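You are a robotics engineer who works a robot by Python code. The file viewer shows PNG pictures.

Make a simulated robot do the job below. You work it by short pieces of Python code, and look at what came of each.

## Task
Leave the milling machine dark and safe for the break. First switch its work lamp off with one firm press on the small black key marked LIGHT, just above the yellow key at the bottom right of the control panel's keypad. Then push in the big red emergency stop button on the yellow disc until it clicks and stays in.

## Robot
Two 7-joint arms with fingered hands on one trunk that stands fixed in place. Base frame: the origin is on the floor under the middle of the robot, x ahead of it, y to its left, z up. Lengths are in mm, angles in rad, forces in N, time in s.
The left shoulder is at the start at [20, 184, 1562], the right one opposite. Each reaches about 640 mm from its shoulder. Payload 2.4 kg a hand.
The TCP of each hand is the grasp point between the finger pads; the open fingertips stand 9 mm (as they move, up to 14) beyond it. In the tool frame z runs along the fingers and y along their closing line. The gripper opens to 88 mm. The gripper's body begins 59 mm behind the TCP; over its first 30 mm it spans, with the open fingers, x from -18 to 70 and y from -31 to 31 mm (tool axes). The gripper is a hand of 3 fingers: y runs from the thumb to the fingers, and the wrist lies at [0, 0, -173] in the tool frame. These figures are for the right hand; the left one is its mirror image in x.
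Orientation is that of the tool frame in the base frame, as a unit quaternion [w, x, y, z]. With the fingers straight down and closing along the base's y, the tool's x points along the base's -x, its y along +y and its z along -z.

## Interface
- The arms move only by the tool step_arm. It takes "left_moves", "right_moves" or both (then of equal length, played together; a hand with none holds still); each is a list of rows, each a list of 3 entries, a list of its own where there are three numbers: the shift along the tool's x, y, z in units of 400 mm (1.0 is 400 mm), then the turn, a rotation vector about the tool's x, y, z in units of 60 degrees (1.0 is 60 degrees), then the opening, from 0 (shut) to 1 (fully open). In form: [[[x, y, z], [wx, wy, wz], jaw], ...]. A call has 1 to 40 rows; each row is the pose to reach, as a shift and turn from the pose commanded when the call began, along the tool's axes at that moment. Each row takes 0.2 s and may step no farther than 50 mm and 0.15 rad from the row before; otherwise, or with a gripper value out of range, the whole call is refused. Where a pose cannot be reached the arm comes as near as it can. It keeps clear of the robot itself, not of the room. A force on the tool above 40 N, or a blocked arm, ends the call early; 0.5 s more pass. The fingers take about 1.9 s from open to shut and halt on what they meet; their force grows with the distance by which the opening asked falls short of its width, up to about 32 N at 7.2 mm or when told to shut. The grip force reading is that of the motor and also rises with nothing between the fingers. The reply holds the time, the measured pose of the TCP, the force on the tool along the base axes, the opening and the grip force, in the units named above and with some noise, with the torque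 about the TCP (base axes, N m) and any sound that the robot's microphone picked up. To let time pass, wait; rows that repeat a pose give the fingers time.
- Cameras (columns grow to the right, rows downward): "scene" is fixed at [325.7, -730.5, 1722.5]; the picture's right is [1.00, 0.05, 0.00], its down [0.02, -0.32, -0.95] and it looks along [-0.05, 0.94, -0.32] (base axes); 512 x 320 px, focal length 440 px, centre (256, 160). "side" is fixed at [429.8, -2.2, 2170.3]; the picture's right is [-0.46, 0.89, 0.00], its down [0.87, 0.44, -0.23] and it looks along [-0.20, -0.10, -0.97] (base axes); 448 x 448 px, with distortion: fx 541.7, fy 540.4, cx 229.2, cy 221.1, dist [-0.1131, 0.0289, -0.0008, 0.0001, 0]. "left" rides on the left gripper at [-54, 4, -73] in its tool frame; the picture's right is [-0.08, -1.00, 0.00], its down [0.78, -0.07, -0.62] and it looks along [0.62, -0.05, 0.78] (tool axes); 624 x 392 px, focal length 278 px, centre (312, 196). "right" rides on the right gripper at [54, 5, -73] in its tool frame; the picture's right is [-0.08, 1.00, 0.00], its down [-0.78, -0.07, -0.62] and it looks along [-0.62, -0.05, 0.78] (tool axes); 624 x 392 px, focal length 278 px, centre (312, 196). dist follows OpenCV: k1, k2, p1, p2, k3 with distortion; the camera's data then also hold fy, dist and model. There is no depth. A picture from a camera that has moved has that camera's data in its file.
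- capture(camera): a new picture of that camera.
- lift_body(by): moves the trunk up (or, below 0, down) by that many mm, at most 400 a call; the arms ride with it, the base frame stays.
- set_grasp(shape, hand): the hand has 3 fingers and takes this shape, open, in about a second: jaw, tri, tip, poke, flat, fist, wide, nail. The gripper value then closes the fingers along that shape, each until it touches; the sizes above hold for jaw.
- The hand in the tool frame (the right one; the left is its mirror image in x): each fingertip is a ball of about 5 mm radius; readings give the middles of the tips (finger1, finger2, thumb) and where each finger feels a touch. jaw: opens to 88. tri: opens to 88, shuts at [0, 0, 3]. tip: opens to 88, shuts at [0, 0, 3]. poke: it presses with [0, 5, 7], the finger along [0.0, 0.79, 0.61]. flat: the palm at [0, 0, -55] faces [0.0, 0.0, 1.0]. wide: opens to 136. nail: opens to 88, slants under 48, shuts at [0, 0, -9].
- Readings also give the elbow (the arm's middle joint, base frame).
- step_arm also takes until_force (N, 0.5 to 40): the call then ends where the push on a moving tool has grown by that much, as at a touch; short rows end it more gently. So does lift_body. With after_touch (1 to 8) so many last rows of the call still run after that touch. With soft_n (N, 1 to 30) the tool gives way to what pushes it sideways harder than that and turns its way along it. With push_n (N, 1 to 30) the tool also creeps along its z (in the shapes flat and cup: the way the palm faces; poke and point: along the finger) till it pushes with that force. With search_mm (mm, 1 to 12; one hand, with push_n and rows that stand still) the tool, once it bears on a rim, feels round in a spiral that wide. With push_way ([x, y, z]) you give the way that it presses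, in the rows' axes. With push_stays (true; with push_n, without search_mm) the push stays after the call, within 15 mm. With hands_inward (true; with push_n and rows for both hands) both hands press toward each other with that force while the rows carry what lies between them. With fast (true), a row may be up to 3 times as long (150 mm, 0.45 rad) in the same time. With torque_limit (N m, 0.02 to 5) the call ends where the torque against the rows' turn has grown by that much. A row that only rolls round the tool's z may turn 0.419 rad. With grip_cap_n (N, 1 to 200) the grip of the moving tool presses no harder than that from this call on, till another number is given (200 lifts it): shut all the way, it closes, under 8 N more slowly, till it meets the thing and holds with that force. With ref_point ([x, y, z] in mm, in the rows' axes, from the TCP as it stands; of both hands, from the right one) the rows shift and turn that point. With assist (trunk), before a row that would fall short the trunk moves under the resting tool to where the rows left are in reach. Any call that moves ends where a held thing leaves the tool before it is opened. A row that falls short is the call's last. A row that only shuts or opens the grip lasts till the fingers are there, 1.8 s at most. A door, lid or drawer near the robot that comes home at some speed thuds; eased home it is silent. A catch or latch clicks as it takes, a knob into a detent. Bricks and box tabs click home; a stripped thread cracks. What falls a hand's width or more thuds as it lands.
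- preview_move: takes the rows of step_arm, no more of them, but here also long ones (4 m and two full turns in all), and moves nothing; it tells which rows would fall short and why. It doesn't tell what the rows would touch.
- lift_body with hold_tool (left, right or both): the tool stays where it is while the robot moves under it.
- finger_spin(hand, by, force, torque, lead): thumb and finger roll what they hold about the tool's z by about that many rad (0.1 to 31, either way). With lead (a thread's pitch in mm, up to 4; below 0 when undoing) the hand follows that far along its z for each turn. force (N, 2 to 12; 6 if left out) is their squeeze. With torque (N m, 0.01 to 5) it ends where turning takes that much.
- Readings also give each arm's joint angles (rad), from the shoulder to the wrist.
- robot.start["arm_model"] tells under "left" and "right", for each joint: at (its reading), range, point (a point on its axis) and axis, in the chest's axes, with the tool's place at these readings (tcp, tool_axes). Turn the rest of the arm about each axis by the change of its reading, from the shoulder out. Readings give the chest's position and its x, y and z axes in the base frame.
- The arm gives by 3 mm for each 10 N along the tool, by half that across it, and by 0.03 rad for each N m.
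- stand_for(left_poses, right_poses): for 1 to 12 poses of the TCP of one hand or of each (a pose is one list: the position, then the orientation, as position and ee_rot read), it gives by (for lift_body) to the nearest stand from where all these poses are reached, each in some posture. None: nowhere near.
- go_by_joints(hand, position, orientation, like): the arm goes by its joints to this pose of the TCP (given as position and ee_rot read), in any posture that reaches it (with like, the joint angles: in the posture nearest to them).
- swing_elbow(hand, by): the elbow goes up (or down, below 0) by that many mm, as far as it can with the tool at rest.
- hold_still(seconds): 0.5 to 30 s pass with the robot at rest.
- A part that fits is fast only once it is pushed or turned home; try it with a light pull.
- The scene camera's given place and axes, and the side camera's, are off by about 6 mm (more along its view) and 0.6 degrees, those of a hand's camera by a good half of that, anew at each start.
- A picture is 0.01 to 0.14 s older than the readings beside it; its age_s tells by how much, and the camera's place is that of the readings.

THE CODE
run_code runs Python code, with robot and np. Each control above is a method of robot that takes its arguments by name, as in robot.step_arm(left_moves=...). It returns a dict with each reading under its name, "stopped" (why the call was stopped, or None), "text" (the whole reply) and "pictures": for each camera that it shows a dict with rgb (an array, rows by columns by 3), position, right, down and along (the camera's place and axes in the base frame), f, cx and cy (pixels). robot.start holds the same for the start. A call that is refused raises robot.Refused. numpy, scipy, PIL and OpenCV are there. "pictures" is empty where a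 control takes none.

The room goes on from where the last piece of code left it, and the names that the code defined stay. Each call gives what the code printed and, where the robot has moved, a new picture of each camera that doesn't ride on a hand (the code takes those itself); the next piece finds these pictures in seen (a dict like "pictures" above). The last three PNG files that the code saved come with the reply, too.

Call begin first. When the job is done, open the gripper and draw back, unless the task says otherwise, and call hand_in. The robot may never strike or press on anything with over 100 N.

Request:
begin()

```text
The code runs in /workdir/runs/start0.
time: 0.0
left_position: [316.7, 75.5, 1526.8]
left_ee_rot: [0.001, 0.0, 1.0, 0.0]
left_wrist_force: [-0.2, -0.8, -0.4]
left_wrist_torque: [-0.01, -0.01, 0.04]
left_finger_gap: 87.8
left_gripper_force: 0.0
left_shape: jaw
left_fingertips: [[-8.4, 49.4, 2.7], [7.8, 48.4, 3.1], [0.7, -50.2, 2.9]]
left_joint angles: [2.313, 0.431, 1.166, 1.691, 2.225, 1.466, -0.487]
left_elbow: [193.3, 263.2, 1707.2]
right_position: [284.0, -249.6, 1522.7]
right_ee_rot: [-0.001, 0.001, 1.0, 0.001]
right_wrist_force: [-0.5, 0.9, -0.3]
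right_wrist_torque: [0.0, 0.0, -0.01]
right_finger_gap: 88.0
right_gripper_force: 0.1
right_shape: jaw
right_fingertips: [[8.2, 48.4, 4.5], [-7.7, 49.7, 4.0], [0.0, -50.4, 4.1]]
right_joint angles: [2.704, 0.986, 0.714, 1.941, -1.011, -1.552, -0.876]
right_elbow: [100.5, -377.2, 1685.4]
trunk travel left (down, up): [-775.0, 55.0]
chest position: [0.4, -0.2, 1560.9]
chest axes: [[1.0, -0.0002, -0.0002], [0.0002, 1.0, 0.0001], [0.0002, -0.0001, 1.0]]
at 0 s; pictures: scene, side
```

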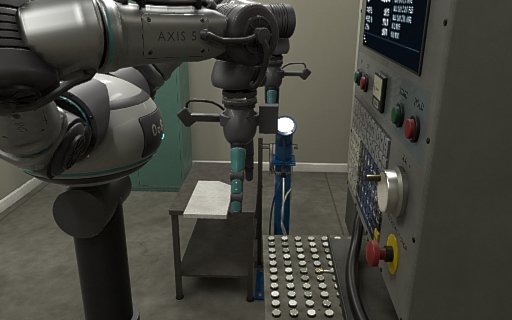

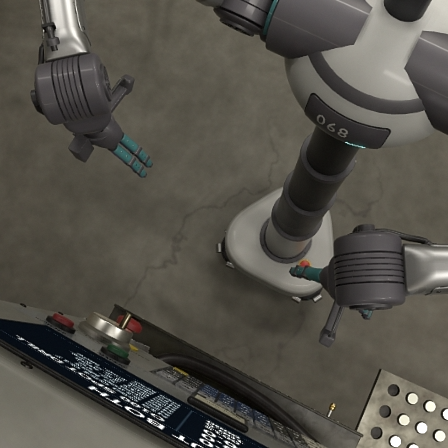

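```python
from PIL import Image
import json
print(robot.start.keys())
for k,v in robot.start.items():
    if k not in('pictures','text'): print(k,v)
def save(p,name,s=2):
    im=Image.fromarray(p['rgb']); im=im.resize((im.width*s,im.height*s),Image.LANCZOS); im.save(name)
P={}
for c in ['scene','left','right']:
    r=robot.capture(camera=c)
    P[c]=r['pictures'][c]
    print({k:v for k,v in P[c].items() if k!='rgb'})
save(P['scene'],'scene.png',3); save(P['left'],'left.png'); save(P['right'],'right.png')
```

```text
dict_keys(['stopped', 'text', 'time', 'left_position', 'left_ee_rot', 'left_wrist_force', 'left_wrist_torque', 'left_finger_gap', 'left_gripper_force', 'left_shape', 'left_fingertips', 'left_joint angles', 'left_elbow', 'right_position', 'right_ee_rot', 'right_wrist_force', 'right_wrist_torque', 'right_finger_gap', 'right_gripper_force', 'right_shape', 'right_fingertips', 'right_joint angles', 'right_elbow', 'trunk travel left (down, up)', 'chest position', 'chest axes', 'pictures', 'arm_model'])
stopped None
time 0.0
left_position [316.7, 75.5, 1526.8]
left_ee_rot [0.001, 0.0, 1.0, 0.0]
left_wrist_force [-0.2, -0.8, -0.4]
left_wrist_torque [-0.01, -0.01, 0.04]
left_finger_gap 87.8
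left_gripper_force 0.0
left_shape jaw
left_fingertips [[-8.4, 49.4, 2.7], [7.8, 48.4, 3.1], [0.7, -50.2, 2.9]]
left_joint angles [2.313, 0.431, 1.166, 1.691, 2.225, 1.466, -0.487]
left_elbow [193.3, 263.2, 1707.2]
right_position [284.0, -249.6, 1522.7]
right_ee_rot [-0.001, 0.001, 1.0, 0.001]
right_wrist_force [-0.5, 0.9, -0.3]
right_wrist_torque [0.0, 0.0, -0.01]
right_finger_gap 88.0
right_gripper_force 0.1
right_shape jaw
right_fingertips [[8.2, 48.4, 4.5], [-7.7, 49.7, 4.0], [0.0, -50.4, 4.1]]
right_joint angles [2.704, 0.986, 0.714, 1.941, -1.011, -1.552, -0.876]
right_elbow [100.5, -377.2, 1685.4]
trunk travel left (down, up) [-775.0, 55.0]
chest position [0.4, -0.2, 1560.9]
chest axes [[1.0, -0.0002, -0.0002], [0.0002, 1.0, 0.0001], [0.0002, -0.0001, 1.0]]
arm_model {'left': {'at': [2.31291, 0.4311, 1.16536, 1.69175, 2.22582, 1.46555, -0.4866], 'range': [[-1.15192, 2.96706], [-0.40143, 2.56563], [-2.56563, 2.56563], [0.03491, 2.51327], [-2.86234, 2.86234], [-2.00713, 2.00713], [-3.00197, 3.00197]], 'point': [[19.6, 123.3, 0.2], [19.6, 184.4, 0.2], [67.7, 214.4, 44.3], [194.2, 262.5, 146.3], [246.2, 208.6, 154.8], [315.9, 76.6, 139.0], [316.0, 76.6, 84.0]], 'axis': [[0.0, -1.0, 0.0001], [-0.676, 0.0001, 0.7369], [-0.6695, -0.4179, -0.6141], [0.4998, 0.3582, -0.7886], [-0.4648, 0.8792, 0.1048], [0.8841, 0.4673, 0.0001], [-0.0002, 0.0001, 1.0]], 'slides': [False, False, False, False, False, False, False], 'tcp': [316.0, 76.6, -34.1], 'tool_axes': [[-1.0, 0.0004, -0.0002], [0.0004, 1.0, -0.0001], [0.0002, -0.0001, -1.0]]}, 'right': {'at': [2.70404, 0.98594, 0.71384, 1.9415, -1.01142, -1.5516, -0.87598], 'range': [[-1.15192, 2.96706], [-0.40143, 2.56563], [-2.56563, 2.56563], [0.03491, 2.51327], [-2.86234, 2.86234], [-2.00713, 2.00713], [-3.00197, 3.00197]], 'point': [[19.6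, -123.1, 0.2], [19.6, -184.2, 0.2], [36.4, -244.0, 36.1], [99.5, -374.2, 124.5], [168.3, -346.0, 137.0], [283.7, -250.0, 134.2], [283.7, -249.9, 79.2]], 'axis': [[0.0, -1.0, 0.0001], [0.9059, 0.0, -0.4234], [0.2338, -0.8338, 0.5002], [-0.3262, 0.4173, 0.8482], [0.769, 0.6389, -0.0186], [0.639, -0.7692, -0.0014], [-0.0004, 0.0015, -1.0]], 'slides': [False, False, False, False, False, False, False], 'tcp': [283.7, -249.8, -38.9], 'tool_axes': [[-1.0, 0.0015, 0.0004], [0.0015, 1.0, 0.0015], [-0.0004, 0.0015, -1.0]]}}
{'position': array([ 325.7, -730.5, 1722.5]), 'right': array([0.9987, 0.0514, 0.    ]), 'down': array([ 0.0167, -0.3238, -0.946 ]), 'along': array([-0.0486,  0.9447, -0.3242]), 'f': 439.6, 'cx': 256.0, 'cy': 160.0, 'age_s': 0.037}
{'position': array([ 370.4,   80.2, 1600.6]), 'right': array([ 8.170e-02, -9.966e-01, -7.000e-04]), 'down': array([-0.7807, -0.0644,  0.6217]), 'along': array([-0.6196, -0.0503, -0.7833]), 'f': 277.9, 'cx': 312.0, 'cy': 196.0, 'age_s': 0.019}
{'position': array([ 231.3, -244.7, 1594.6]), 'right': array([0.0874, 0.9962, 0.0015]), 'down': array([ 0.7812, -0.0695,  0.6204]), 'along': array([ 0.6181, -0.0531, -0.7843]), 'f': 277.9, 'cx': 312.0, 'cy': 196.0, 'age_s': 0.03}
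at 0 s; pictures: scene.png, left.png, right.png
```

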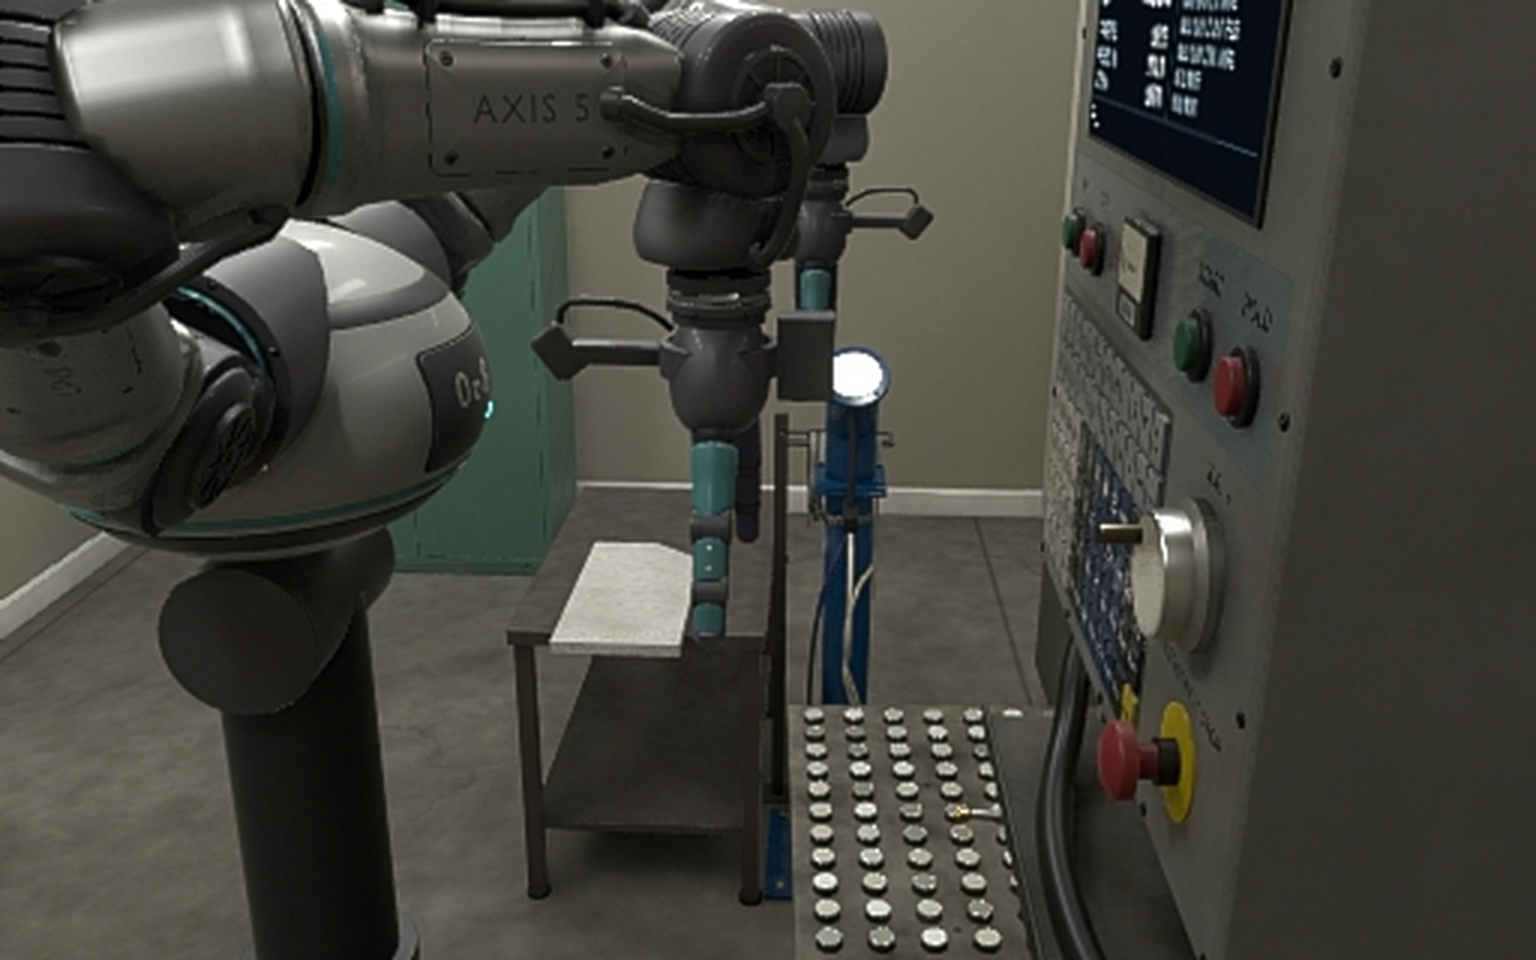

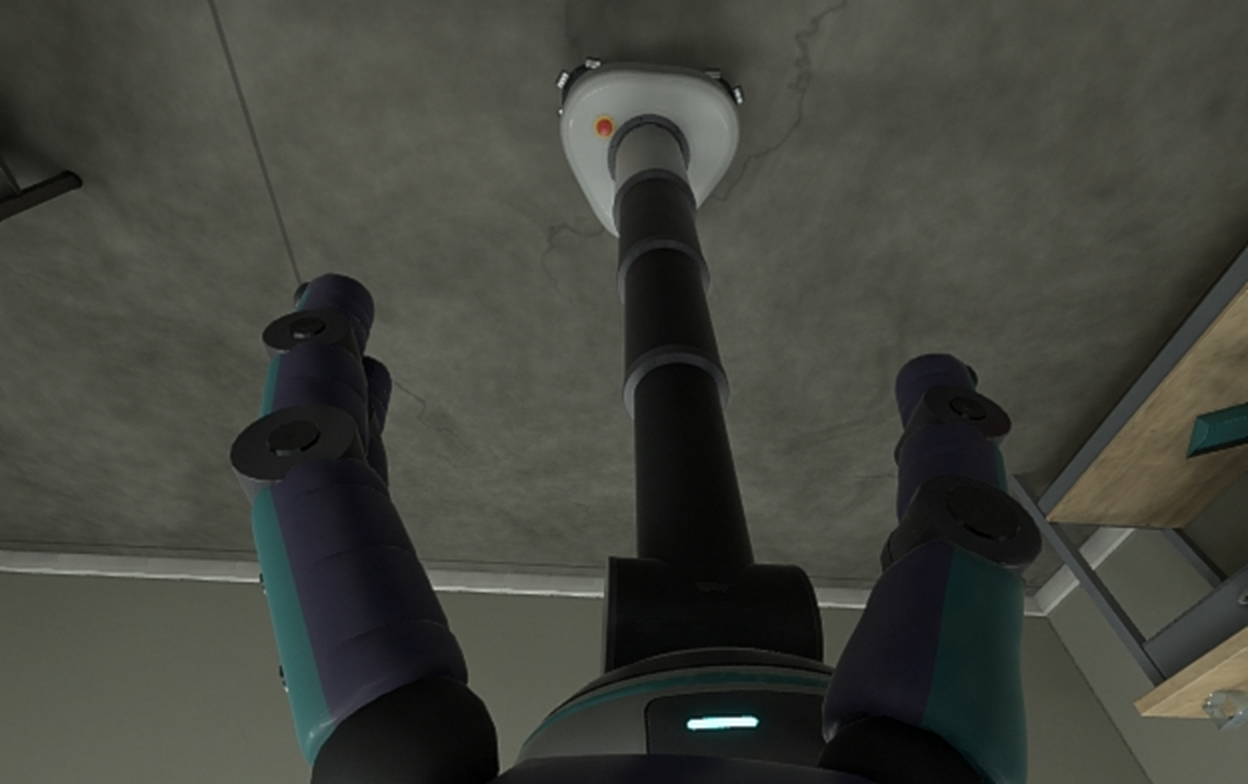

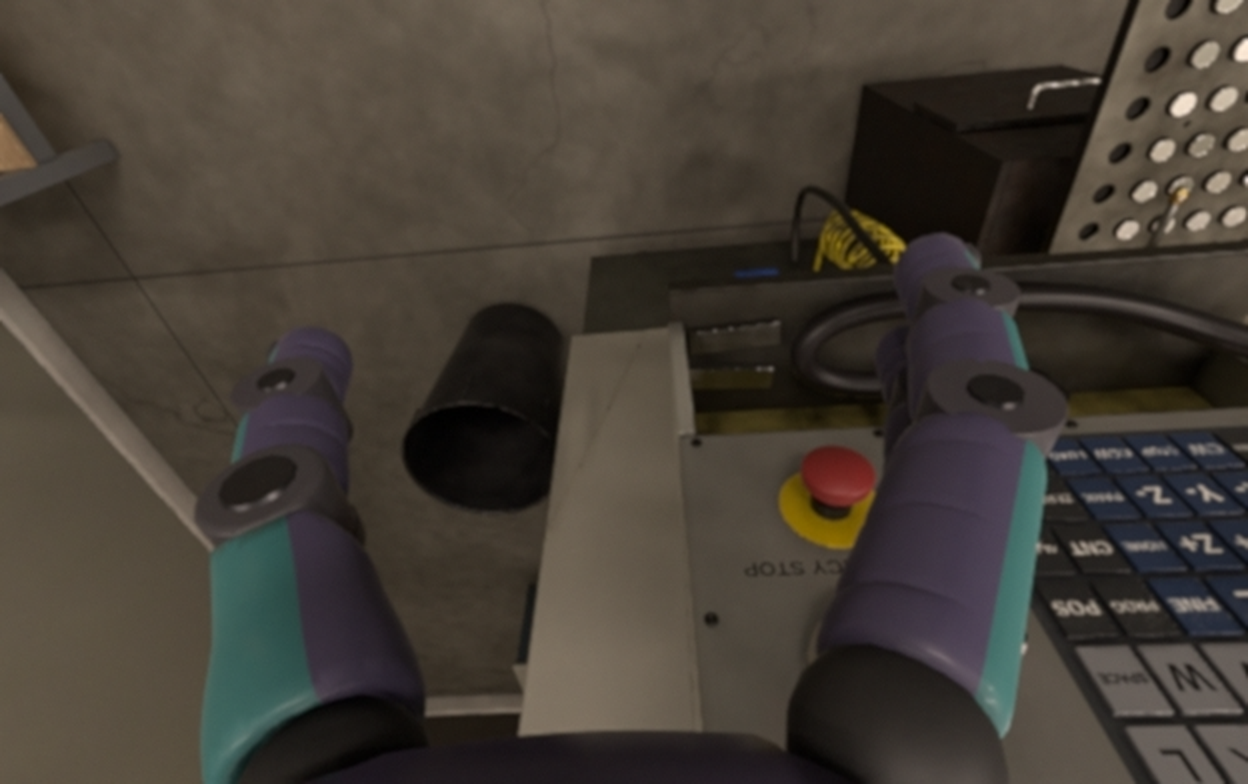

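```python
from scipy.spatial.transform import Rotation as Rot
def ray(p,u,v):
    d=p['along']+p['right']*(u-p['cx'])/p['f']+p['down']*(v-p['cy'])/p['f']
    return np.array(p['position']),d/np.linalg.norm(d)
def tri(obs):
    A=np.zeros((3,3));b=np.zeros(3);rs=[]
    for p,u,v in obs:
        o,d=ray(p,u,v);M=np.eye(3)-np.outer(d,d);A+=M;b+=M@o;rs.append((o,M))
    X=np.linalg.solve(A,b)
    return X,[round(float(np.linalg.norm(M@(X-o))),1) for o,M in rs]
def proj(p,X):
    d=np.array(X)-p['position'];z=d@p['along']
    return p['cx']+p['f']*(d@p['right'])/z,p['cy']+p['f']*(d@p['down'])/z
np.set_printoptions(precision=3,suppress=True)
print('estop',tri([(P['scene'],1112/3,760/3),(P['right'],838/2,472/2)]))
print('screw br',tri([(P['scene'],1241/3,719/3),(P['right'],711/2,619/2)]))
print('screw b',tri([(P['scene'],1142/3,809/3),(P['right'],696/2,441/2)]))
print('disc',tri([(P['scene'],1178/3,762/3),(P['right'],829/2,506/2)]))
r=robot.capture(camera='side');P['side']=r['pictures']['side'];save(P['side'],'side.png',3)
```

```text
estop (array([ 467.93 , -145.555, 1378.195]), [1.1, 1.1])
screw br (array([ 500.848, -223.527, 1444.43 ]), [0.2, 0.2])
screw b (array([ 454.77 , -219.516, 1383.35 ]), [15.8, 15.8])
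disc (array([ 500.009, -145.228, 1376.896]), [0.1, 0.1])
at 0 s; pictures: side.png
```

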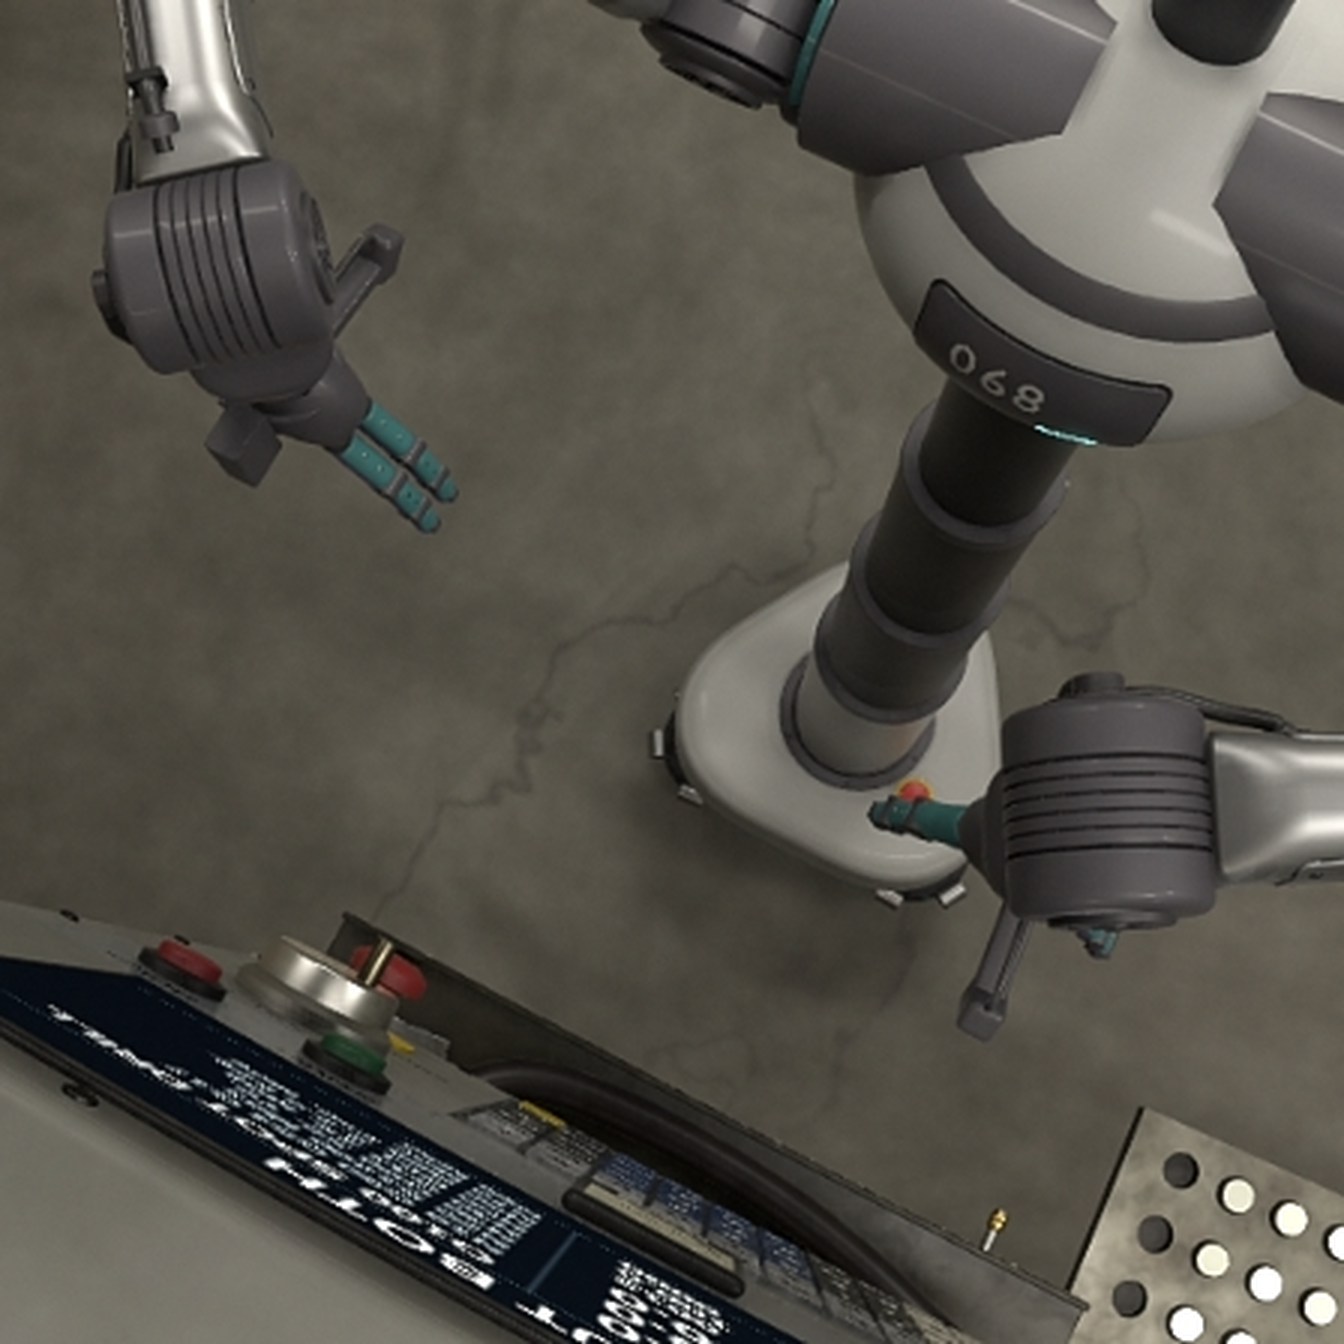

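```python
r=robot.set_grasp(shape='poke',hand='right')
print(r['text'])
for c in ['scene','right']:
    P[c]=robot.capture(camera=c)['pictures'][c]
save(P['scene'],'scene.png',3); save(P['right'],'right.png')
```

```text
time: 1.6
left_position: [316.7, 75.6, 1526.8]
left_ee_rot: [0.001, 0.0, 1.0, 0.0]
left_wrist_force: [-0.1, -0.3, -0.4]
left_wrist_torque: [0.02, 0.02, 0.0]
left_finger_gap: 87.8
left_gripper_force: 0.0
left_shape: jaw
left_fingertips: [[-8.4, 49.4, 2.7], [7.8, 48.4, 3.1], [0.7, -50.2, 2.9]]
left_joint angles: [2.313, 0.431, 1.166, 1.691, 2.225, 1.466, -0.487]
left_elbow: [193.3, 263.2, 1707.2]
right_position: [284.1, -249.5, 1522.8]
right_ee_rot: [0.0, 0.001, 1.0, 0.001]
right_wrist_force: [0.8, 0.9, 0.1]
right_wrist_torque: [0.01, -0.01, 0.0]
right_finger_gap: 0.0
right_gripper_force: 0.1
right_shape: poke
right_fingertips: [[7.8, 9.4, -12.7], [-7.6, 8.7, -13.2], [0.0, 18.8, -8.0]]
right_joint angles: [2.704, 0.986, 0.714, 1.941, -1.011, -1.552, -0.876]
right_elbow: [100.5, -377.2, 1685.4]
trunk travel left (down, up): [-775.0, 55.0]
chest position: [0.4, -0.2, 1560.9]
chest axes: [[1.0, 0.0, -0.0002], [0.0, 1.0, 0.0001], [0.0002, -0.0001, 1.0]]
at 2 s; pictures: scene, side, scene.png, right.png
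```

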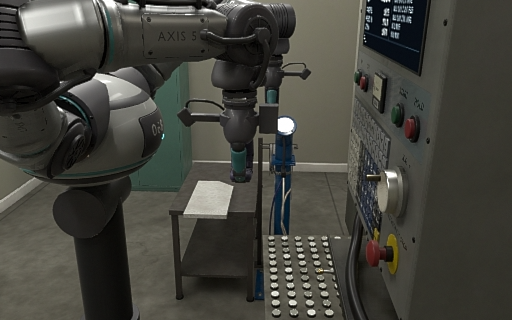

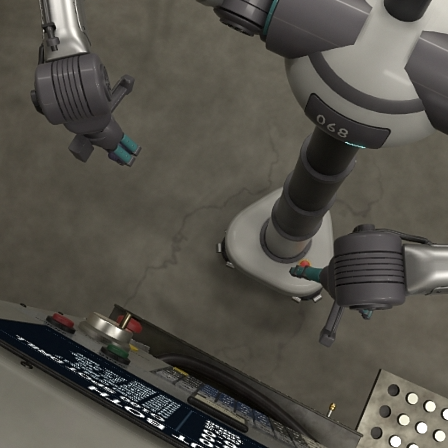

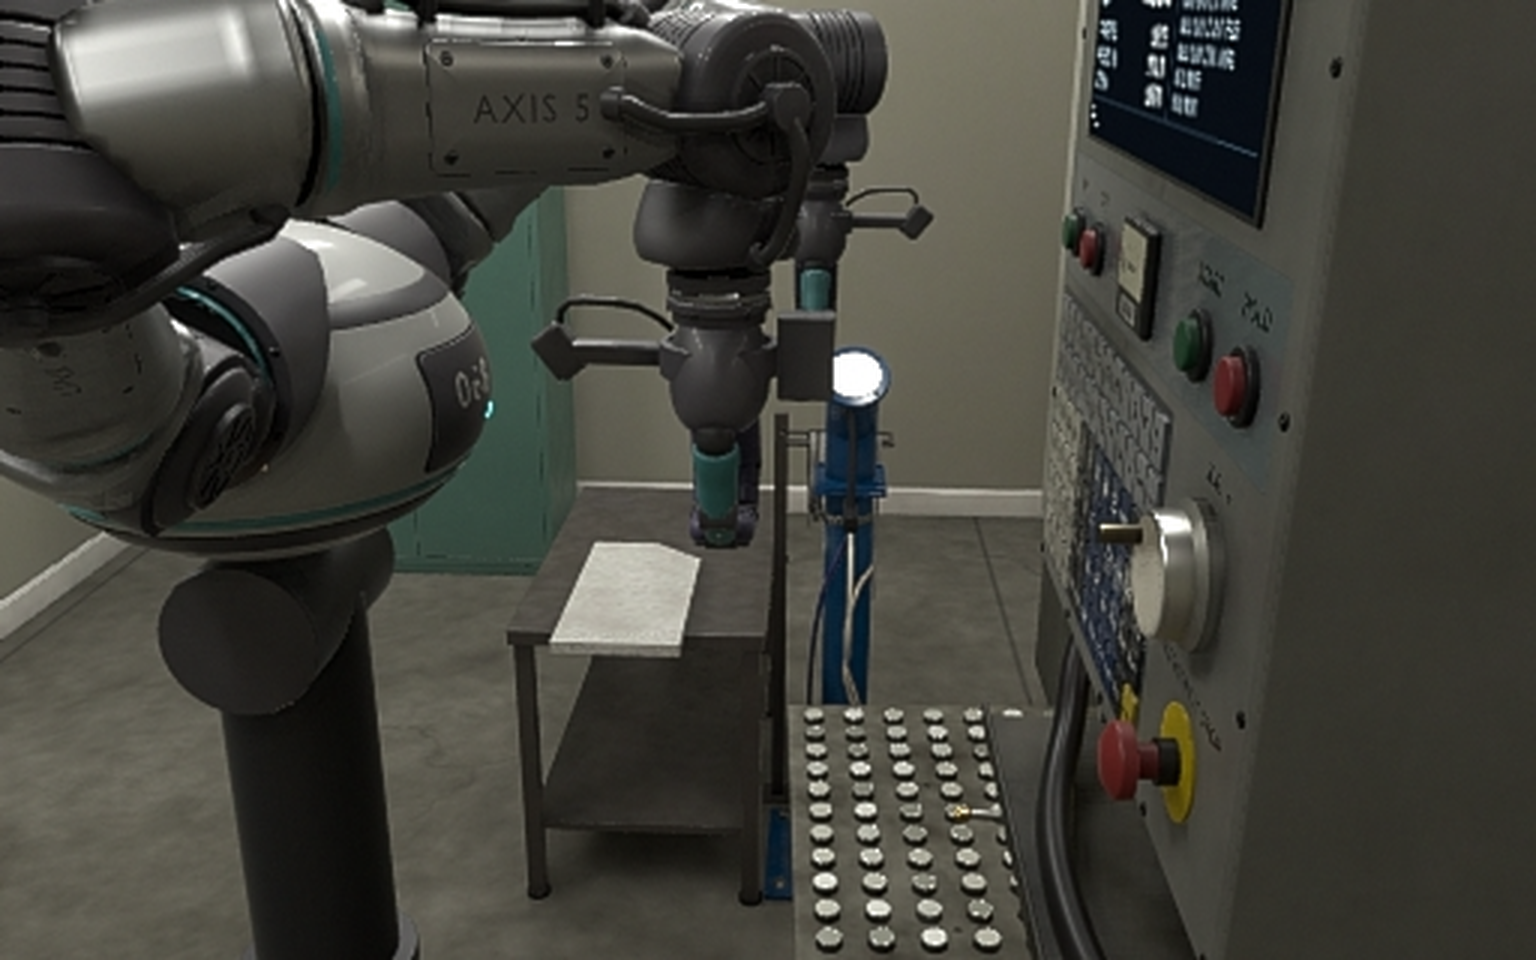

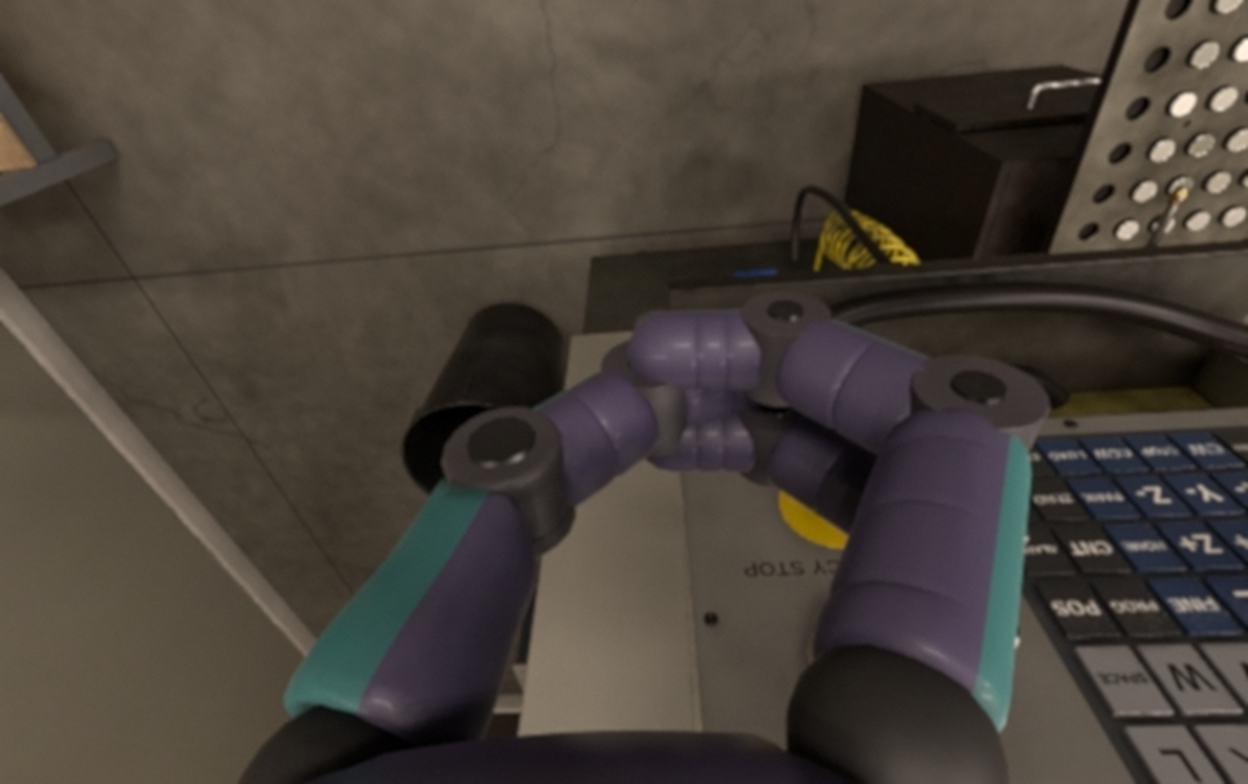

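```python
r=robot.hold_still(seconds=2)
print(r['text'])
P['right']=robot.capture(camera='right')['pictures']['right']
save(P['right'],'right.png')
```

```text
time: 3.6
left_position: [316.7, 75.6, 1526.8]
left_ee_rot: [0.001, 0.0, 1.0, 0.0]
left_wrist_force: [0.2, -0.2, 0.2]
left_mean force: [-0.05, 0.22, 0.08]
left_wrist_torque: [-0.01, 0.0, 0.0]
left_finger_gap: 87.8
left_gripper_force: 0.0
left_shape: jaw
left_fingertips: [[-8.4, 49.4, 2.7], [7.8, 48.4, 3.1], [0.7, -50.2, 2.9]]
left_joint angles: [2.313, 0.431, 1.166, 1.691, 2.225, 1.466, -0.487]
left_elbow: [193.3, 263.2, 1707.2]
right_position: [284.1, -249.5, 1522.8]
right_ee_rot: [0.0, 0.001, 1.0, 0.001]
right_wrist_force: [0.8, 0.1, -0.4]
right_mean force: [-0.04, 0.05, 0.0]
right_wrist_torque: [-0.04, -0.01, -0.01]
right_finger_gap: 0.0
right_gripper_force: 0.0
right_shape: poke
right_fingertips: [[7.8, 9.4, -12.7], [-7.6, 8.7, -13.2], [0.2, 18.4, -9.9]]
right_joint angles: [2.704, 0.986, 0.714, 1.941, -1.011, -1.552, -0.876]
right_elbow: [100.5, -377.2, 1685.4]
trunk travel left (down, up): [-775.0, 55.0]
chest position: [0.4, -0.2, 1560.9]
chest axes: [[1.0, 0.0, -0.0002], [0.0, 1.0, 0.0001], [0.0002, -0.0001, 1.0]]
at 4 s; pictures: scene, side, right.png
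```

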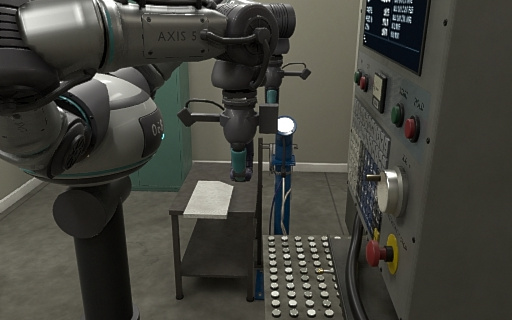

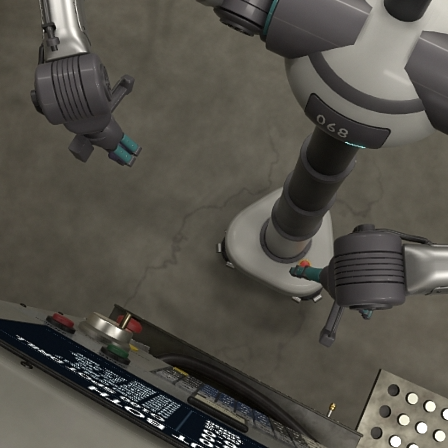

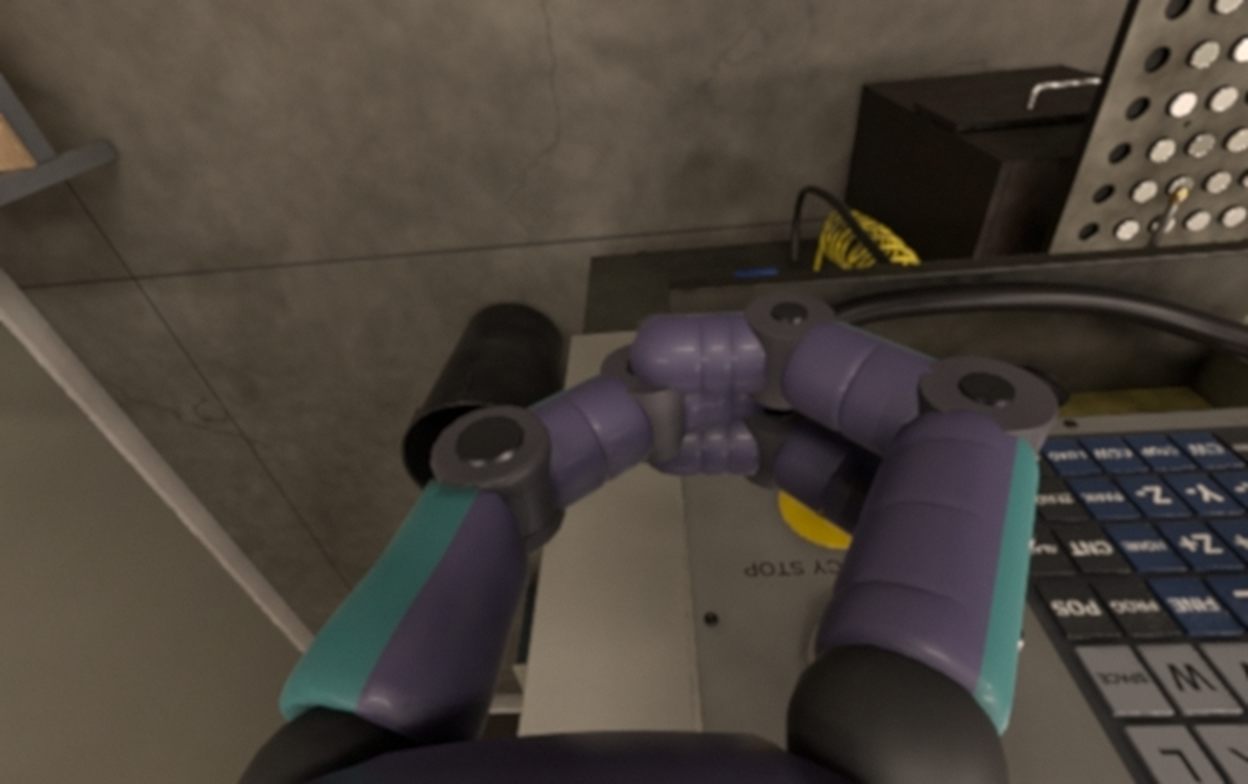

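```python
Z=[0,0,0]
for j in [0,1]:
    r=robot.step_arm(right_moves=[[Z,Z,j]]*8)
    print(j,r['time'],r['right_fingertips'],r['right_finger_gap'],r['right_gripper_force'],r['stopped'])
    P['right']=robot.capture(camera='right')['pictures']['right']
    save(P['right'],f'right{j}.png')
```

```text
0 5.3 [[7.8, 9.4, -12.7], [-7.6, 8.7, -13.2], [0.2, 18.4, -9.9]] 0.0 0.2 None
1 11.9 [[7.8, 9.4, -12.7], [-7.6, 8.7, -13.2], [0.2, 18.4, -9.9]] 0.0 0.1 None
at 12 s; pictures: scene, side, right0.png, right1.png
```

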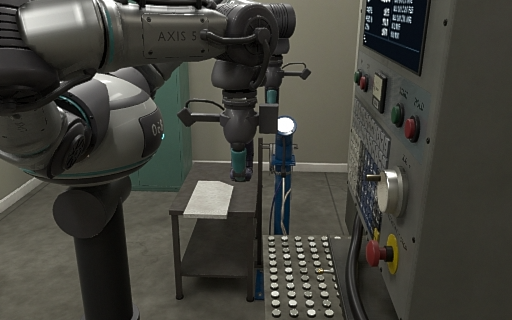

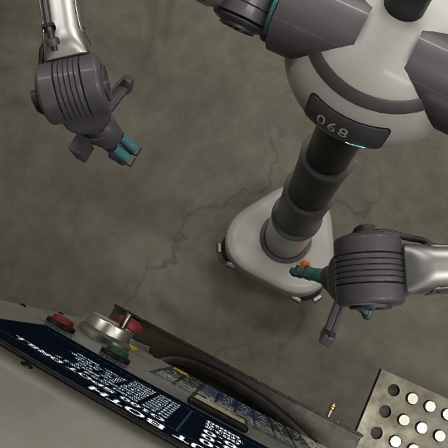

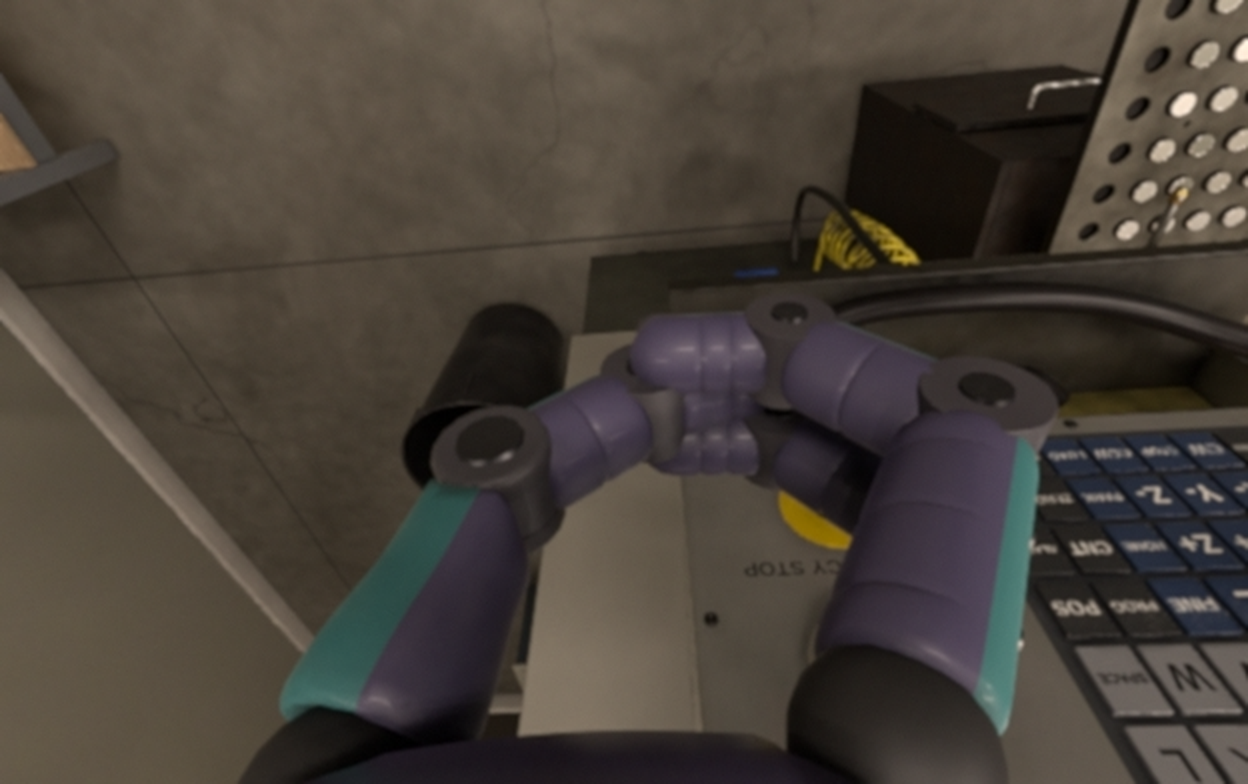

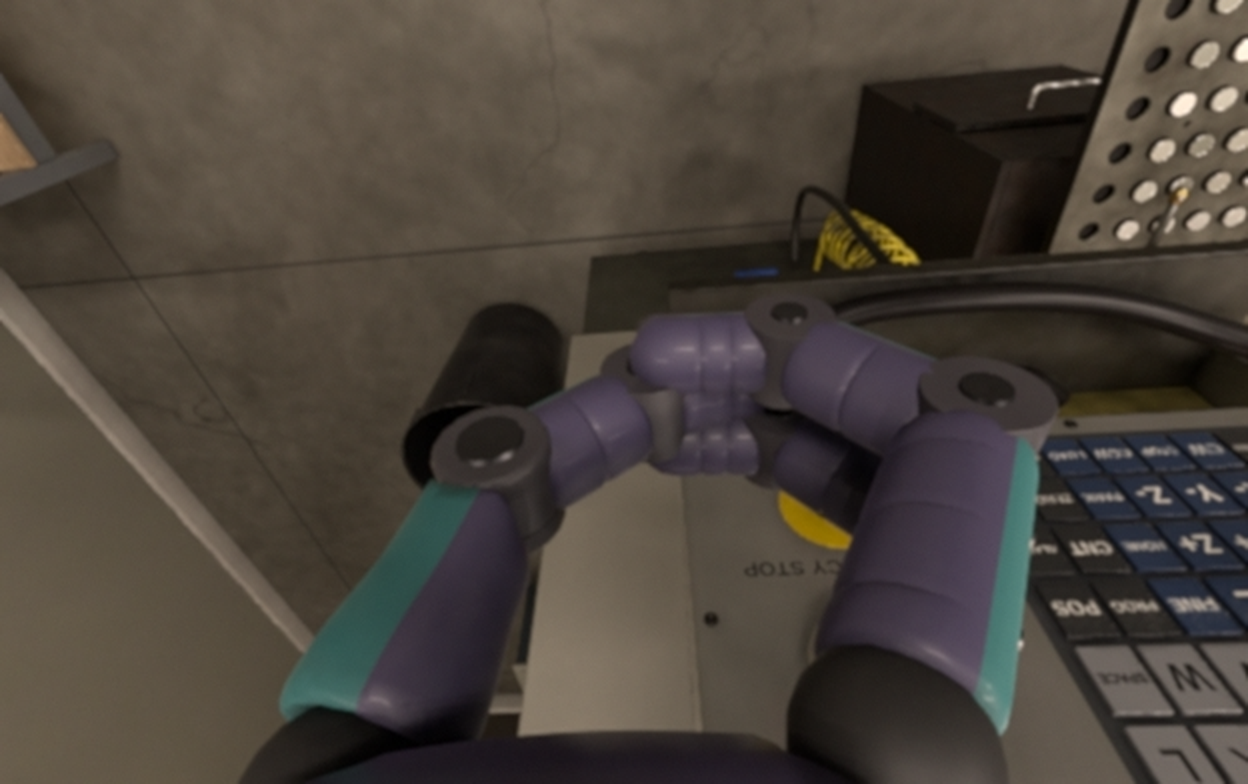

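```python
for i,s in enumerate(['jaw','flat','poke','fist','poke']):
    r=robot.set_grasp(shape=s,hand='right')
    r=robot.hold_still(seconds=1)
    print(s,r['time'],r['right_fingertips'],r['right_finger_gap'],r['right_gripper_force'],r['stopped'])
    P['right']=robot.capture(camera='right')['pictures']['right']
    if i in (1,2,3): save(P['right'],f'right{i}.png')
```

```text
jaw 13.8 [[8.0, 49.2, 3.8], [-8.3, 48.7, 4.2], [0.0, -49.8, 2.7]] 87.8 0.0 None
flat 15.8 [[8.3, 16.6, 10.8], [-7.9, 14.6, 11.7], [-0.1, 14.8, 0.3]] 0.0 0.0 None
poke 17.6 [[7.4, 6.6, -22.2], [-8.7, 7.3, -21.6], [0.6, -0.1, 3.1]] 0.0 0.0 None
fist 20.2 [[7.8, -23.3, -61.0], [-8.2, -24.7, -62.5], [-0.3, 6.6, -5.3]] 0.0 0.1 None
poke 22.9 [[8.0, -0.5, -21.5], [-7.8, -1.8, -20.6], [0.2, 21.3, -10.9]] 0.0 0.0 None
at 23 s; pictures: scene, side, right1.png, right2.png, right3.png
```

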